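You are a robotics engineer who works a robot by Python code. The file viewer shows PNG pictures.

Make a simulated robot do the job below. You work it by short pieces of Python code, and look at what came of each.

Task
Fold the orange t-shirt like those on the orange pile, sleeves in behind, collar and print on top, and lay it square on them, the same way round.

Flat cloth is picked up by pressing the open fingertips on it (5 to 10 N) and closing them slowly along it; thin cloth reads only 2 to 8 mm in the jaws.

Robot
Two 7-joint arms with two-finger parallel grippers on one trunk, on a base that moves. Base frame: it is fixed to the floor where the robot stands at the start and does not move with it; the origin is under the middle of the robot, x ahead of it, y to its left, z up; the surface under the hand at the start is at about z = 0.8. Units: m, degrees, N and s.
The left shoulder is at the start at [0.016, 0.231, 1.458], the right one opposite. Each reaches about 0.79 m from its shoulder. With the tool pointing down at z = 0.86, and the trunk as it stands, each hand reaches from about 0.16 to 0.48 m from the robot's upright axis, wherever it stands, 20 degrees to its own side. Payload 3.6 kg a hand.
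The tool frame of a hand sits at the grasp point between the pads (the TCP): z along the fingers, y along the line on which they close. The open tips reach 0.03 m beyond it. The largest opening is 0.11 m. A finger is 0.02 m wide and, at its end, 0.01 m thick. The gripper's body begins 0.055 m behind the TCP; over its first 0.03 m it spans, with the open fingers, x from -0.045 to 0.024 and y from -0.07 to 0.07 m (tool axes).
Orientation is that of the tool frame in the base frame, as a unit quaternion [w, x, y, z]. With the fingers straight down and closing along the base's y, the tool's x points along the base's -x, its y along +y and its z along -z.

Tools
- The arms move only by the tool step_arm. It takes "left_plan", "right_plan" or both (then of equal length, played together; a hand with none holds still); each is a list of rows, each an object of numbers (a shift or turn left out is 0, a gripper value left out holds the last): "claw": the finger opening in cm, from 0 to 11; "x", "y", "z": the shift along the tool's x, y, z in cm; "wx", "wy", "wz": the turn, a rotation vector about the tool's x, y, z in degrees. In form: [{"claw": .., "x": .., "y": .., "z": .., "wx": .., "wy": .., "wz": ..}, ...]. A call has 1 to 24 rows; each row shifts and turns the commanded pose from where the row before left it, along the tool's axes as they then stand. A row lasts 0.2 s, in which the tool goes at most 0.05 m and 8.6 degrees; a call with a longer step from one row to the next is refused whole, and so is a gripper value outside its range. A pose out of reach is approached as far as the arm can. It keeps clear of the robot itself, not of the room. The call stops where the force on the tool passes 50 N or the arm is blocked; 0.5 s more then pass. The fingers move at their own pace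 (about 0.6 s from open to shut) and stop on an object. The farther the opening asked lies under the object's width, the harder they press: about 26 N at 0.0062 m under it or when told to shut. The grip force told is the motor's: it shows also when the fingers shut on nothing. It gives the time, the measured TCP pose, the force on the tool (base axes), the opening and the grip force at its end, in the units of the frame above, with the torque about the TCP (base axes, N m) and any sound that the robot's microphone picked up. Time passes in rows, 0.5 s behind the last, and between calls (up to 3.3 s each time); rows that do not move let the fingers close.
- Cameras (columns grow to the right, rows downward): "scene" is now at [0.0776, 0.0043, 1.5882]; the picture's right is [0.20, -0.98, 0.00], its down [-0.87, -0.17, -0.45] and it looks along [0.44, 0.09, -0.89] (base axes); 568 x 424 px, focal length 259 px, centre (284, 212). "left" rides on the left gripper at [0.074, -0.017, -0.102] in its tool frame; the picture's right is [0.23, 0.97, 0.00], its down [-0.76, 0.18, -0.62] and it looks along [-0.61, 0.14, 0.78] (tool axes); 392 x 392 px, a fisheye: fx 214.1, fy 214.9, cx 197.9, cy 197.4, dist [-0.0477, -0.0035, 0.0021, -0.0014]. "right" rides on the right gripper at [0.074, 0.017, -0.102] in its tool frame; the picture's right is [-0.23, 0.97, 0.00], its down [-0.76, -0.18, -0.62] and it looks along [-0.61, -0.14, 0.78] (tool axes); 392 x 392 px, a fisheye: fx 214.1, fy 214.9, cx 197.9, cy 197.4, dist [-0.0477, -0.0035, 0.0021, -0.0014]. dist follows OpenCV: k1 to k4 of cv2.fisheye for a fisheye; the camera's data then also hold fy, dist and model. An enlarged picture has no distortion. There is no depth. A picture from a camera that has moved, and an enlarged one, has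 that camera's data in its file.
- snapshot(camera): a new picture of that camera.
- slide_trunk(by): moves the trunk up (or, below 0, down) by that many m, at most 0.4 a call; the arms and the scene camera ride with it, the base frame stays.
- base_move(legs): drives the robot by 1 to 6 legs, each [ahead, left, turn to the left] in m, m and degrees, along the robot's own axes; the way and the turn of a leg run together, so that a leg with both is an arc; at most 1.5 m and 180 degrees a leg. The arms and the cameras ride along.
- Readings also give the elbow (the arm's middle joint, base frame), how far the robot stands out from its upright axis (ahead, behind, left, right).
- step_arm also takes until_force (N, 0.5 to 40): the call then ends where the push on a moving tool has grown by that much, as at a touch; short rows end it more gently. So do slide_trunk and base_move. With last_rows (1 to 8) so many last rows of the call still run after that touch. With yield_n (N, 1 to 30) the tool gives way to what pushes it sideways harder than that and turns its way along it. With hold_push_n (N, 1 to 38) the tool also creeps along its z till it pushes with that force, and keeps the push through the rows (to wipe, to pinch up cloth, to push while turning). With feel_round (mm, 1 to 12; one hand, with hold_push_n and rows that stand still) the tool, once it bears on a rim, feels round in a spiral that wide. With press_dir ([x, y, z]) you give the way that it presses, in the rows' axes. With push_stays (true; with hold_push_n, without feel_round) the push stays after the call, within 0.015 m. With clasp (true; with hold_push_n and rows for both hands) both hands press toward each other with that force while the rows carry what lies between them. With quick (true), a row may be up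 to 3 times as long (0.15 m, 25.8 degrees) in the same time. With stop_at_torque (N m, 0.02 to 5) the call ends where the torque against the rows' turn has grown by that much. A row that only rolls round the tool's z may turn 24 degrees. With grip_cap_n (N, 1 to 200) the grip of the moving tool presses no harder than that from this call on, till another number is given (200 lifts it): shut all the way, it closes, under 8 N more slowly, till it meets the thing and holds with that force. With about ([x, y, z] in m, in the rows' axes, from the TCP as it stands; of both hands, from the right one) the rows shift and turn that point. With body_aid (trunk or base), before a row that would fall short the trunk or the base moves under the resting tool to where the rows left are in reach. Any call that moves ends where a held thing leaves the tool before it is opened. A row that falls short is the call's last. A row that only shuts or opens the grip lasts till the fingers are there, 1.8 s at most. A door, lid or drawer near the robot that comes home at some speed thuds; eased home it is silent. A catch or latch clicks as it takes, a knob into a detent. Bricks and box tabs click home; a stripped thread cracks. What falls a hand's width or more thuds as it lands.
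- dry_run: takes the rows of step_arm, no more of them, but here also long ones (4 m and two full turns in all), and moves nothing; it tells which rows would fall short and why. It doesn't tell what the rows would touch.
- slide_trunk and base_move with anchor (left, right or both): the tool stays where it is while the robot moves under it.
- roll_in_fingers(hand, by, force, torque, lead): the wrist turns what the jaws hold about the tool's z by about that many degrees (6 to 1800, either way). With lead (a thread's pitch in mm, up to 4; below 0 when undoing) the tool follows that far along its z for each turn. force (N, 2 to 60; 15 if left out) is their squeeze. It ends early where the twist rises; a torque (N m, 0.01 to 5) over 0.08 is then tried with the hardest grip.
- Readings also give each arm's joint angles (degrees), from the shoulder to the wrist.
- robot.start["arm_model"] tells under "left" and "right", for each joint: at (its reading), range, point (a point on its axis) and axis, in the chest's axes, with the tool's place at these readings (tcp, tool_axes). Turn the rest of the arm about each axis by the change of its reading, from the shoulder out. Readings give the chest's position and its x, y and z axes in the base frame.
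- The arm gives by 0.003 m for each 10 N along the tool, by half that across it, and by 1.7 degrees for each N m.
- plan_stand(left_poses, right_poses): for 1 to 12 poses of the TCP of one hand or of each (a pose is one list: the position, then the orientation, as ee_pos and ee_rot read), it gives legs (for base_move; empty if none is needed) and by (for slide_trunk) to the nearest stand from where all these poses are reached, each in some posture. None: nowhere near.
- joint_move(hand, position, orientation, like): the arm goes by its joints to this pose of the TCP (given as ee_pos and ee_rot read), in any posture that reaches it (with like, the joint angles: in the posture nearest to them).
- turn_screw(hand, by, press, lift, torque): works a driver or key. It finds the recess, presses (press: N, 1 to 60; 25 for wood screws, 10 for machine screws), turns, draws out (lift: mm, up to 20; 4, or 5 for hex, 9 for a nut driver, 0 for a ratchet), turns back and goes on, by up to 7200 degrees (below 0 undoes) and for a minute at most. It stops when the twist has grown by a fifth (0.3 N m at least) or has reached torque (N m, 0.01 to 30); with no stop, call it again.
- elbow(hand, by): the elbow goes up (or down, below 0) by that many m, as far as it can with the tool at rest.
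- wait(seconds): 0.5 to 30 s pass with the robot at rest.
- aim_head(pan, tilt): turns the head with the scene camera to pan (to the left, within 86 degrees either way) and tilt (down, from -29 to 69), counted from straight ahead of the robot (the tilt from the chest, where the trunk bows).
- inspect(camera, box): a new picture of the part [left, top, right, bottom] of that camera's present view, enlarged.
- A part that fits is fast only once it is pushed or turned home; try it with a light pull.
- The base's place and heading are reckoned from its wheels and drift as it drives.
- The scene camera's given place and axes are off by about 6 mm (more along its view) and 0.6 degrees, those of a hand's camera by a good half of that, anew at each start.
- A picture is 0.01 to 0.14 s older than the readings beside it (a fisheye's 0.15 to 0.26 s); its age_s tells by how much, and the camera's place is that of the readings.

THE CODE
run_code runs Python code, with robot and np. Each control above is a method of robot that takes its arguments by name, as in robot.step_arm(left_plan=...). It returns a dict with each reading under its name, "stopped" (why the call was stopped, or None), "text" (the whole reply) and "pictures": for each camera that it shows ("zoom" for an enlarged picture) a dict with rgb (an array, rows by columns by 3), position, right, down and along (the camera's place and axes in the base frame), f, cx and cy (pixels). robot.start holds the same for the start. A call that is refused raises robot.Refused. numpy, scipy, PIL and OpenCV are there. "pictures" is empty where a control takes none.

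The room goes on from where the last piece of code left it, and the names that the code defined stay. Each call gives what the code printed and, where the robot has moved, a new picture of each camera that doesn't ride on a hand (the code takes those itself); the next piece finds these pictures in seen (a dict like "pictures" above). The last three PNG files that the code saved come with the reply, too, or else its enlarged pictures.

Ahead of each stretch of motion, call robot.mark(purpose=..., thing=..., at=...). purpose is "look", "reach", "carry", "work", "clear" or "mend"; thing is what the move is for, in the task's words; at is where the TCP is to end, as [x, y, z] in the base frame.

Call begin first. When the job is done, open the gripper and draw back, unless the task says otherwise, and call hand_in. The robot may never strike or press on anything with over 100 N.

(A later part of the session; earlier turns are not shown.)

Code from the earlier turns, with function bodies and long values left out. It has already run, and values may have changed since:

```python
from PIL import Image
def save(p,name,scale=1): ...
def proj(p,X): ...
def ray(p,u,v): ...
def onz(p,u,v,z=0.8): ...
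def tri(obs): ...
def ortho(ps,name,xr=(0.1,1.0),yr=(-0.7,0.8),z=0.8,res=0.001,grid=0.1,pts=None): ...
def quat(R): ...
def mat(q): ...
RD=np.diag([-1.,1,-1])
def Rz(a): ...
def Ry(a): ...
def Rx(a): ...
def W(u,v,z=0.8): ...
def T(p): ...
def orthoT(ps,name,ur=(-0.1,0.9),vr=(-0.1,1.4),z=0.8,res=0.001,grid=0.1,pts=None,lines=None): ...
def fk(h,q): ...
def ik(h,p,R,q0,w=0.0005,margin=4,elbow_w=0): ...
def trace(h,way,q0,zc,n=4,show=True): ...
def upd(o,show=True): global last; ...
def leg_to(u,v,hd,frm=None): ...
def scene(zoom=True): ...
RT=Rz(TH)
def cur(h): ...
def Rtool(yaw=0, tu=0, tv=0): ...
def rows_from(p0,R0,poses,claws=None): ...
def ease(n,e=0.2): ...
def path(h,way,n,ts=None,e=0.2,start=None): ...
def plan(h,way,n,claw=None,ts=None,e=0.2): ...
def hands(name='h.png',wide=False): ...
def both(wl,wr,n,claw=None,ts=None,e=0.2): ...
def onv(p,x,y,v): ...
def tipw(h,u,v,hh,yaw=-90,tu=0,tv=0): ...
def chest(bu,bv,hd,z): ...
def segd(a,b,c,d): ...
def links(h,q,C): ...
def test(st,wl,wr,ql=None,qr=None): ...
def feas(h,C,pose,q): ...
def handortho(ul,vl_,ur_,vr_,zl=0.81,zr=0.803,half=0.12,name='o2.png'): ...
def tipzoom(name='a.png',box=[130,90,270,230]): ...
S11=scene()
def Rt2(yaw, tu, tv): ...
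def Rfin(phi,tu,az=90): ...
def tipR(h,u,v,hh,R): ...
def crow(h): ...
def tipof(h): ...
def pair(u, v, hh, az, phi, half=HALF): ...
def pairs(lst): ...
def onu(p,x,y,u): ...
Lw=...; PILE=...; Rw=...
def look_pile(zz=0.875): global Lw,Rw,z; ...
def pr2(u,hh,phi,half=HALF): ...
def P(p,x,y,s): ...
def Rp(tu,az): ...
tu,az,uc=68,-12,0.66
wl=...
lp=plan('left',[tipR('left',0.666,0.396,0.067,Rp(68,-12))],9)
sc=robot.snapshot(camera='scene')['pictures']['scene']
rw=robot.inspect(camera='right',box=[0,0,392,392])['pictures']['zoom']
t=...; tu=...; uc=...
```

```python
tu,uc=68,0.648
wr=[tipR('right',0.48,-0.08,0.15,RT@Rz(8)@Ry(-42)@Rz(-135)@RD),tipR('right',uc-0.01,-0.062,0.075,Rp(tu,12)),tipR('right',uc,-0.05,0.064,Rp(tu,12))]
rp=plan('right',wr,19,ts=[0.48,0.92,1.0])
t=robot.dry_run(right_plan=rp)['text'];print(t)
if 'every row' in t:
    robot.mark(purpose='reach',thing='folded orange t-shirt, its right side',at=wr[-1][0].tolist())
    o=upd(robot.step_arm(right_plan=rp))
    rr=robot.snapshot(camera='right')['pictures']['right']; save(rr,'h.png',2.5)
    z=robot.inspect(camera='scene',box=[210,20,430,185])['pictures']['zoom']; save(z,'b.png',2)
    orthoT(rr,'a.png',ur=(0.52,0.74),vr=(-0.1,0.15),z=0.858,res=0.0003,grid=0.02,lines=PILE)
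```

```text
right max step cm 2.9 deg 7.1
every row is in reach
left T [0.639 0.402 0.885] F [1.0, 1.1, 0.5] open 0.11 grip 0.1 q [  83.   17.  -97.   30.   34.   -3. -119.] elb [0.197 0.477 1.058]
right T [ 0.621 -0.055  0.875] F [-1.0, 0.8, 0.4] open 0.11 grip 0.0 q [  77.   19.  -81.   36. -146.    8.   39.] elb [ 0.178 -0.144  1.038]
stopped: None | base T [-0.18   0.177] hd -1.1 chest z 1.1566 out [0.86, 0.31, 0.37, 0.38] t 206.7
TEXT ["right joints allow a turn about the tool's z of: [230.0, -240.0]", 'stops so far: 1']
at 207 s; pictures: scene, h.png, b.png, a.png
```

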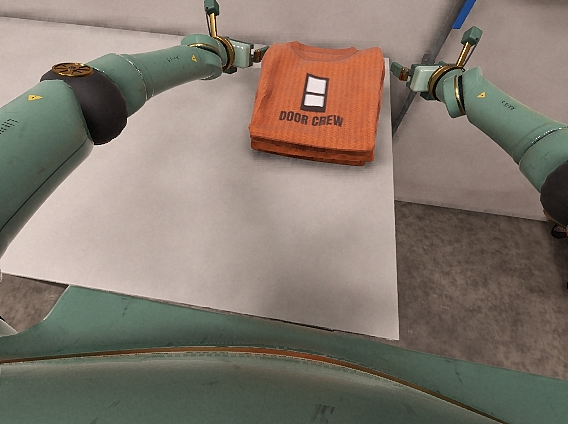

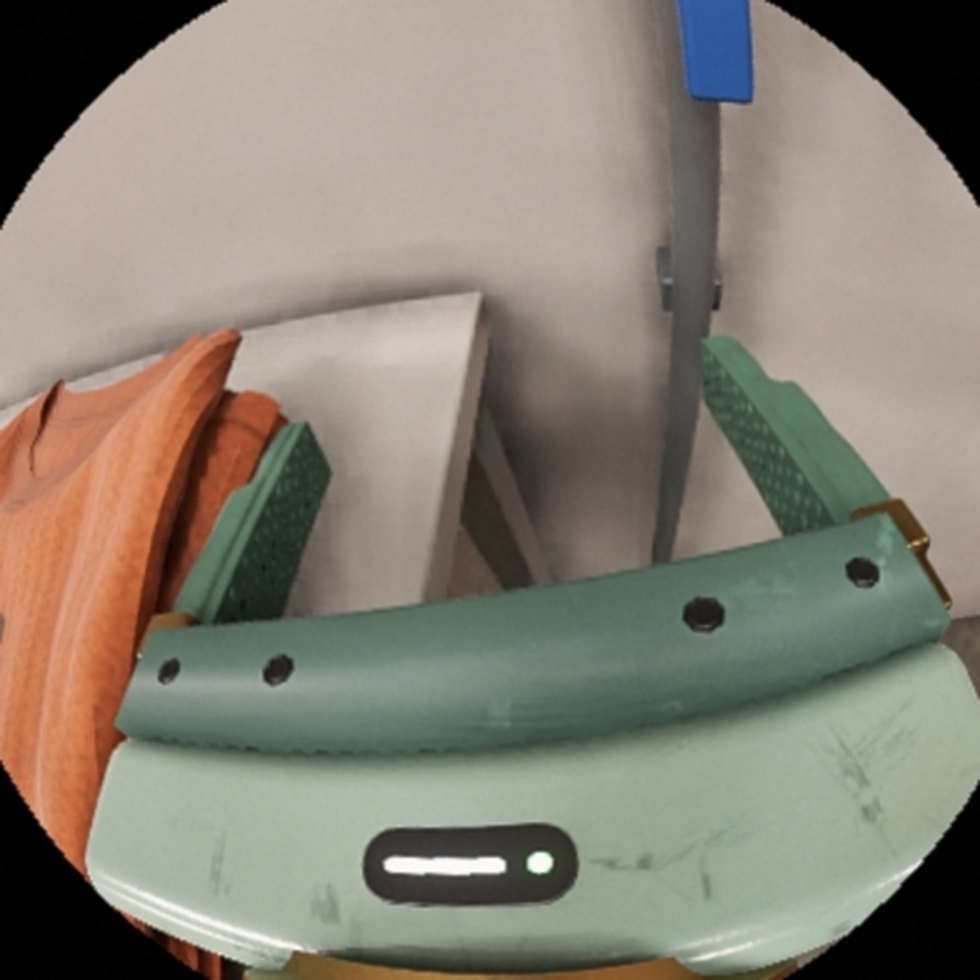

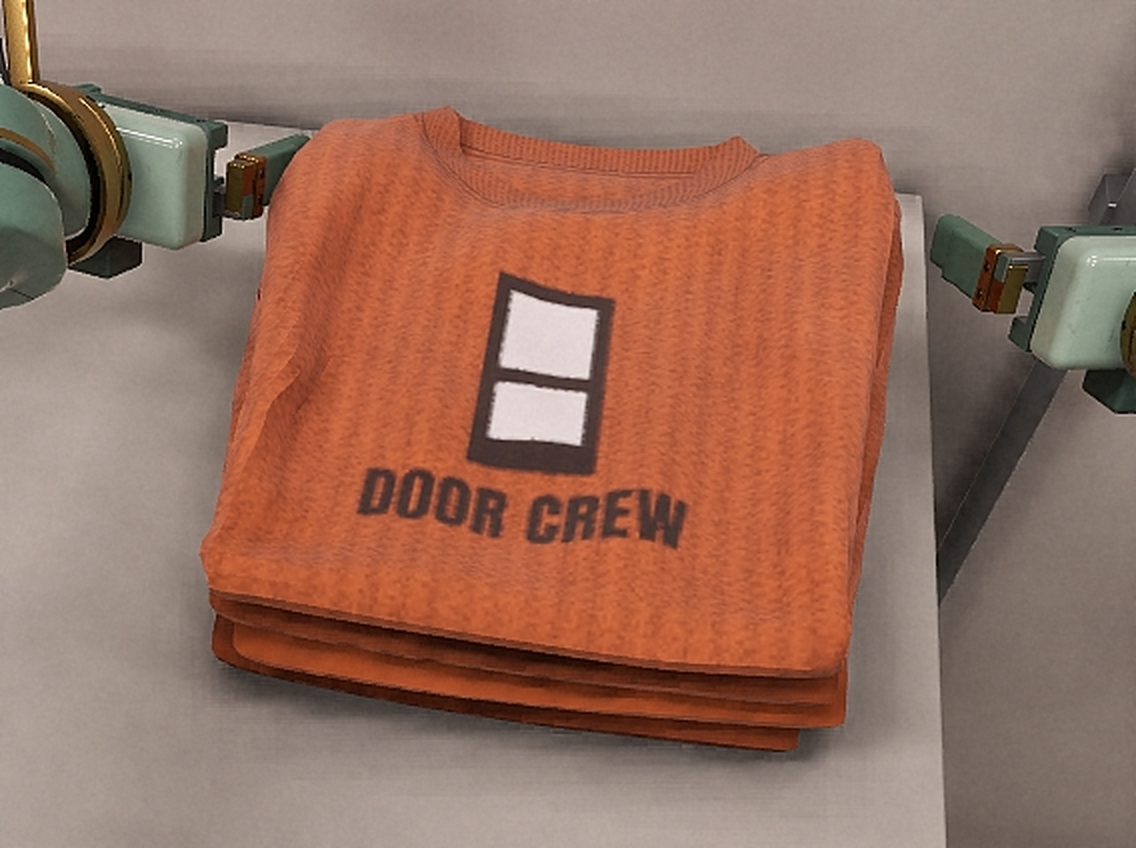

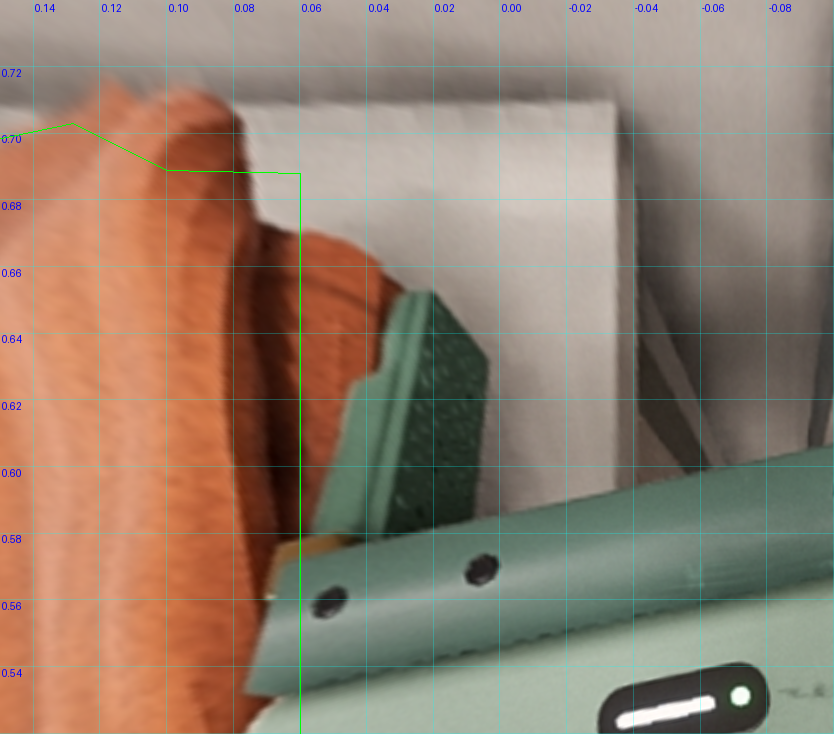

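```python
tg=tipR('right',0.657,-0.003,0.064,Rp(68,12))
rp=plan('right',[tg],8)
t=robot.dry_run(right_plan=rp)['text'];print(t)
if 'every row' in t:
    robot.mark(purpose='work',thing='folded orange t-shirt, square its right side with the pile',at=tg[0].tolist())
    o=upd(robot.step_arm(right_plan=rp,until_force=5))
    hands()
    z=robot.inspect(camera='scene',box=[210,20,430,185])['pictures']['zoom']; save(z,'b.png',2)
    orthoT([z],'a.png',ur=(0.28,0.80),vr=(-0.05,0.45),z=0.87,res=0.0006,grid=0.05,lines=PILE)
```

```text
right max step cm 0.7 deg 0.0
every row is in reach
left T [0.639 0.403 0.886] F [1.2, 1.4, 1.0] open 0.11 grip 0.1 q [  83.   17.  -97.   30.   34.   -3. -119.] elb [0.197 0.477 1.058]
right T [ 0.628 -0.019  0.874] F [-1.5, -0.1, 1.9] open 0.11 grip 0.0 q [  77.   12.  -79.   30. -147.    8.   38.] elb [ 0.185 -0.108  1.036]
stopped: stopped in row 8 (right hand): the force on the tool changed by as much as was asked; the commanded pose now lies on the row's line, as far along as the tool got | base T [-0.18   0.177] hd -1.1 chest z 1.1566 out [0.86, 0.31, 0.37, 0.34] t 209.2
TEXT ["right joints allow a turn about the tool's z of: [230.0, -240.0]", 'stops so far: 1', "stopped in row 8 (right hand): the force on the tool changed by as much as was asked; the commanded pose now lies on the row's line, as far along as the tool got"]
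at 209 s; pictures: scene, h.png, b.png, a.png
```

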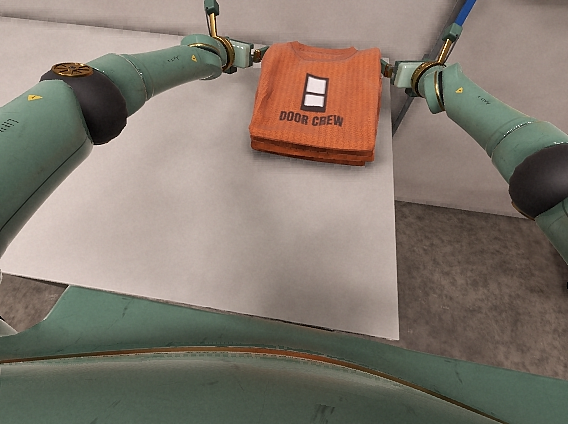

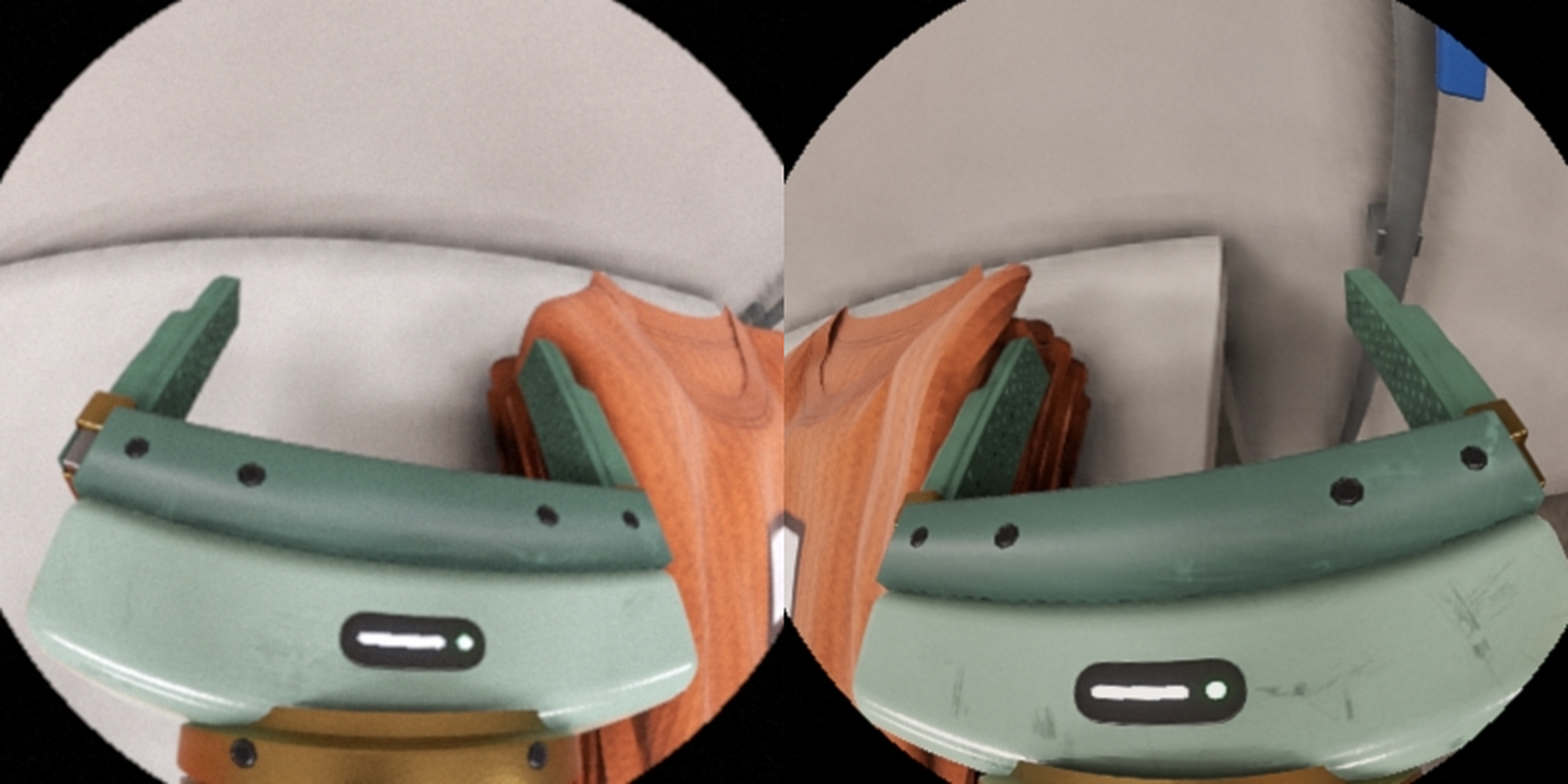

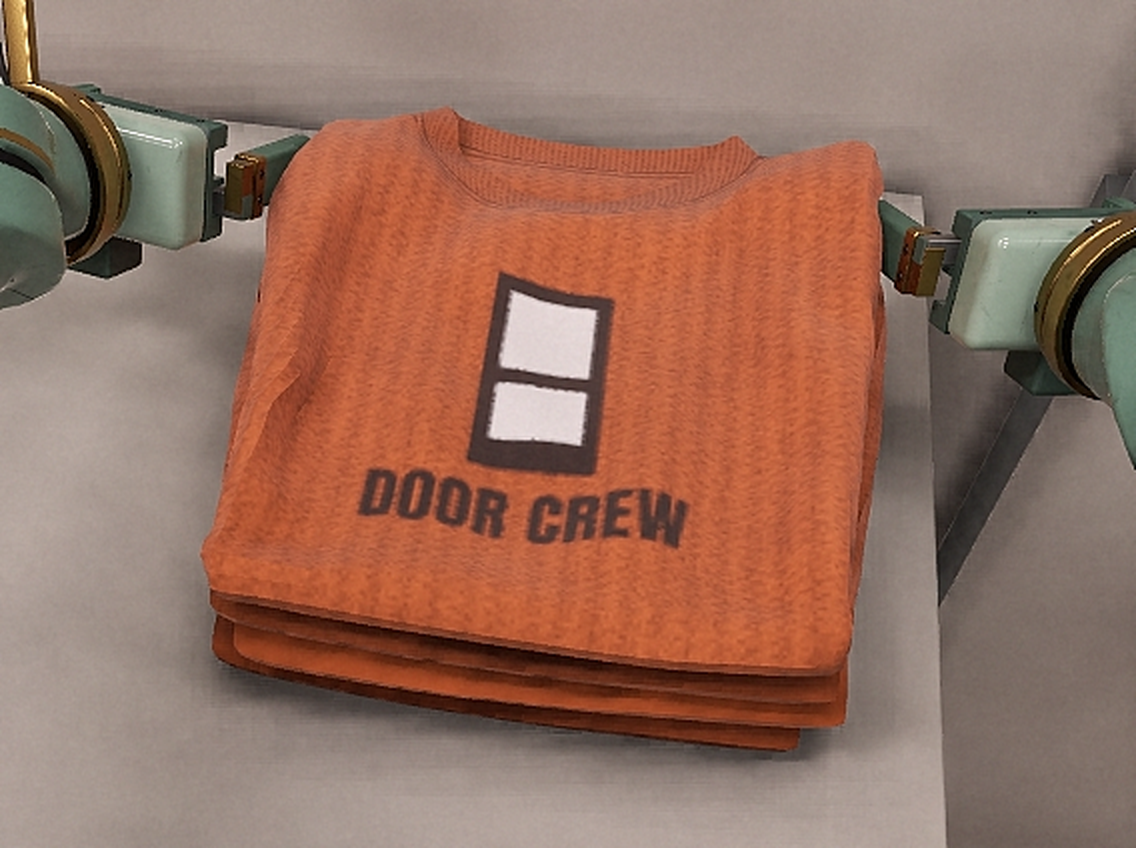

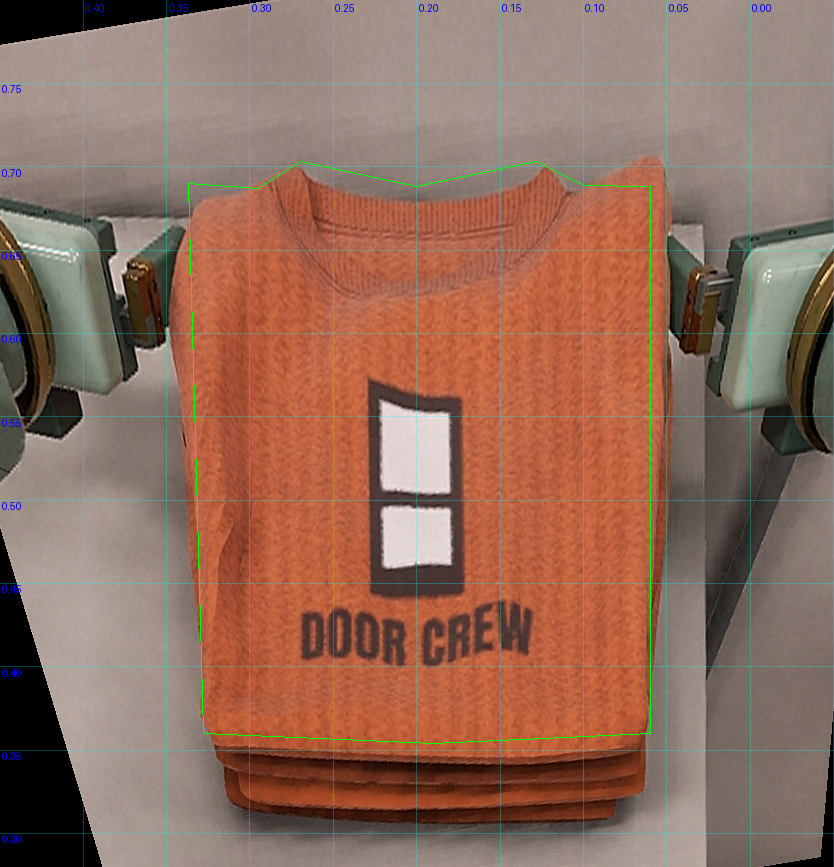

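```python
wl=[tipR('left',0.662,0.435,0.069,Rp(68,-12)),tipR('left',0.60,0.48,0.11,Rp(62,-10)),tipR('left',0.38,0.54,0.21,Rp(35,-5))]
wr=[tipR('right',0.650,-0.045,0.067,Rp(68,12)),tipR('right',0.59,-0.08,0.11,Rp(60,10)),tipR('right',0.38,-0.14,0.21,Rp(35,5))]
lp,rp=both(wl,wr,16,ts=[0.2,0.48,1.0])
t=robot.dry_run(left_plan=lp,right_plan=rp)['text'];print(t)
if 'every row' in t:
    robot.mark(purpose='clear',thing='folded orange t-shirt on the pile',at=wl[-1][0].tolist())
    o=upd(robot.step_arm(left_plan=lp,right_plan=rp))
    look_pile(0.872)
```

```text
left max step cm 3.8 deg 3.9
right max step cm 3.7 deg 3.6
every row is in reach
left T [0.363 0.54  1.042] F [0.4, -0.6, -0.3] open 0.11 grip 0.0 q [ 126.   75. -111.  114.   96.  -74. -120.] elb [0.013 0.709 1.191]
right T [ 0.362 -0.142  1.032] F [-1.0, 0.4, 0.4] open 0.11 grip 0.1 q [ 100.   67.  -83.  117. -136.   84.   22.] elb [ 0.04  -0.345  1.156]
stopped: None | base T [-0.18   0.177] hd -1.1 chest z 1.1565 out [0.58, 0.31, 0.6, 0.59] t 212.8
TEXT ["left joints allow a turn about the tool's z of: [50.0, -290.0]", "right joints allow a turn about the tool's z of: [170.0, -210.0]", 'stops so far: 1']
at 213 s; pictures: scene, h.png, b.png, a.png
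```

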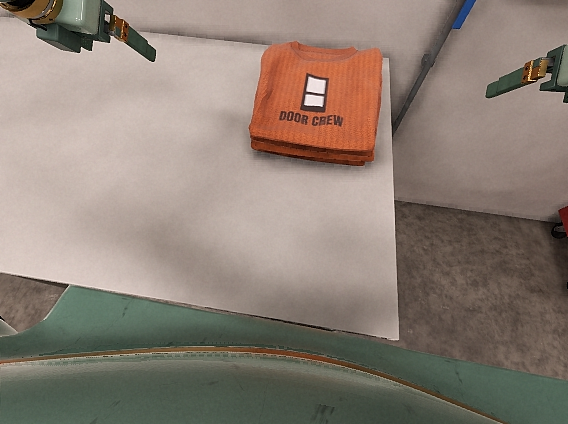

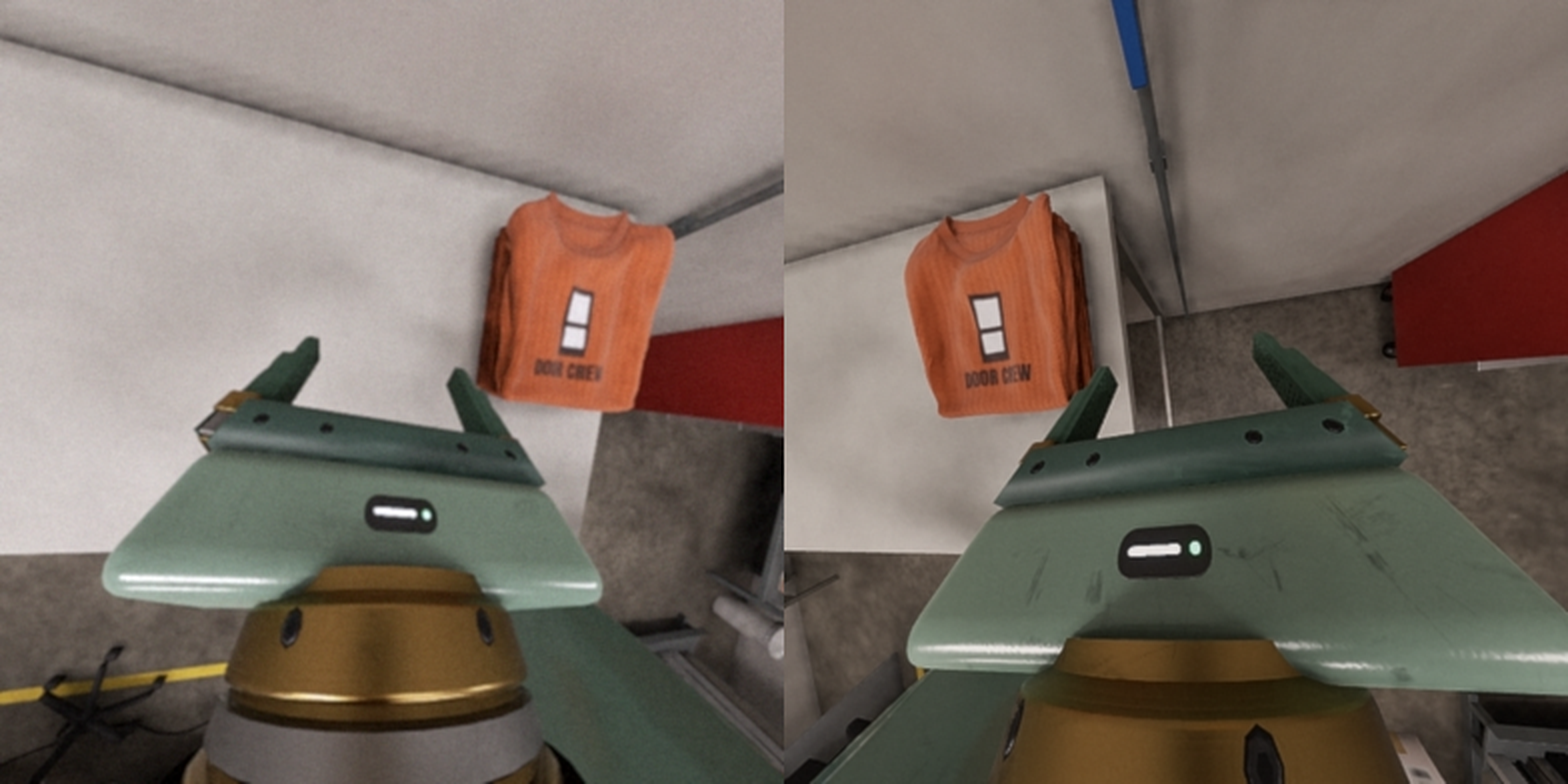

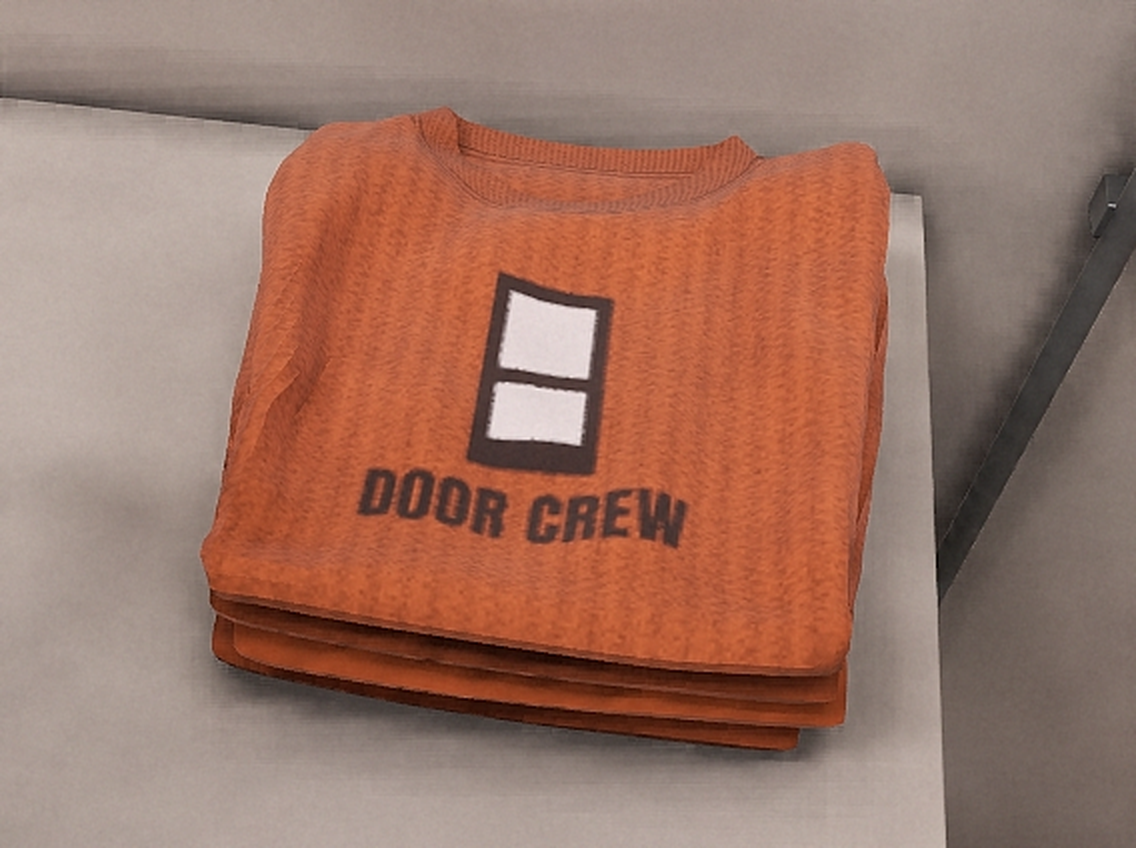

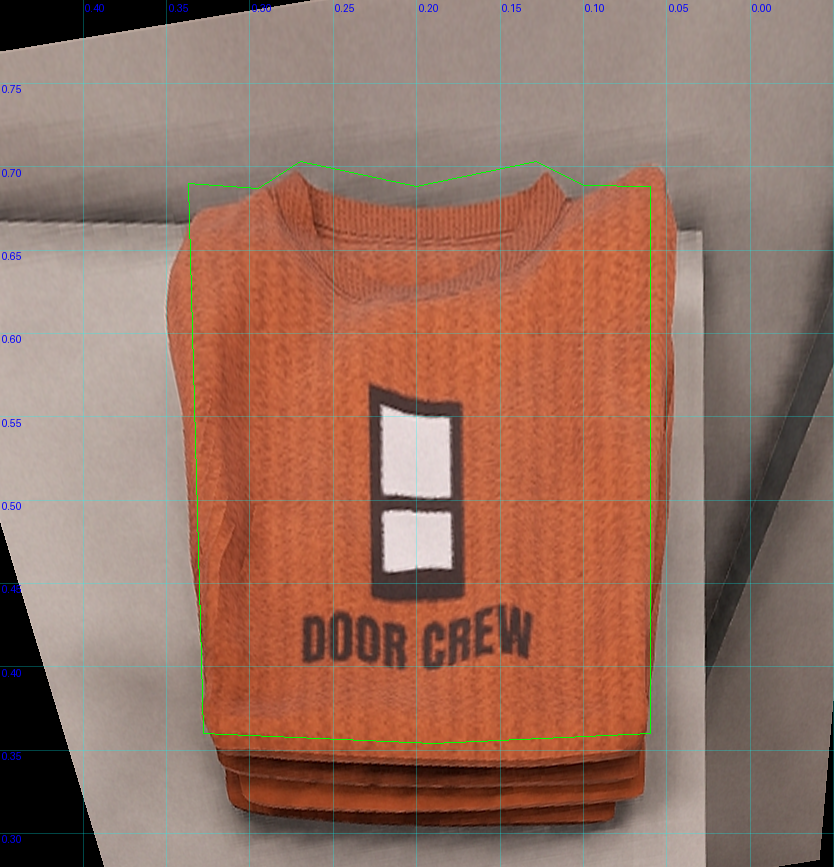

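```python
lr=robot.snapshot(camera='left')['pictures']['left']; rr=robot.snapshot(camera='right')['pictures']['right']
out=[]
for cam,p in (('left',lr),('right',rr)):
    c=proj(p,W(0.53,0.197,0.86)); x,y=int(c[0]),int(c[1])
    out.append(robot.inspect(camera=cam,box=[max(0,x-75),max(0,y-85),min(392,x+75),min(392,y+85)])['pictures']['zoom'])
Image.fromarray(np.hstack([q['rgb'] for q in out])).resize((1568,784),Image.LANCZOS).save('h.png')
def t3(a,b,c): return T(tri([(Lw,a[0]/2,a[1]/2),(Rw,(b[0]-784)/2,b[1]/2),(z,c[0]/2,c[1]/2)]))
print('collar L',t3((554,192),(946,216),(447,107)),'collar R',t3((625,212),(1024,196),(738,136)))
print('right shoulder',t3((668,228),(1046,194),(870,146)))
print('print TL',t3((572,287),(968,294),(499,272)),'BR',t3((585,356),(1011,359),(595,474)))
print('near L',t3((500,398),(938,415),(205,565)))
```

```text
collar L [0.712 0.273 0.863] collar R [0.718 0.116 0.858]
right shoulder [0.684 0.055 0.881]
print TL [0.555 0.226 0.881] BR [0.441 0.169 0.874]
near L [0.353 0.325 0.881]
at 213 s; pictures: h.png
```

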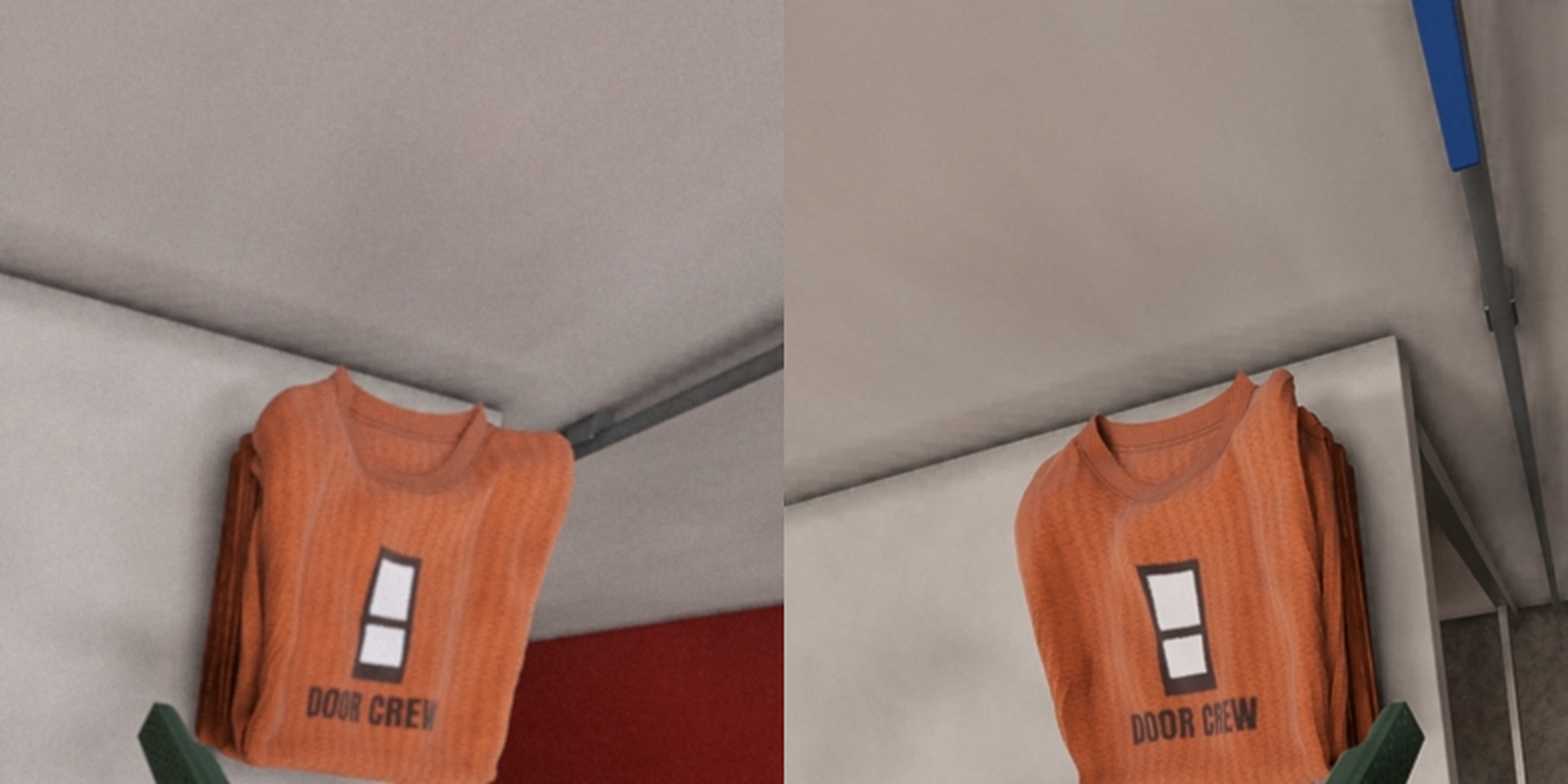

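Request:
hand_in()

```text
Handed in.
```

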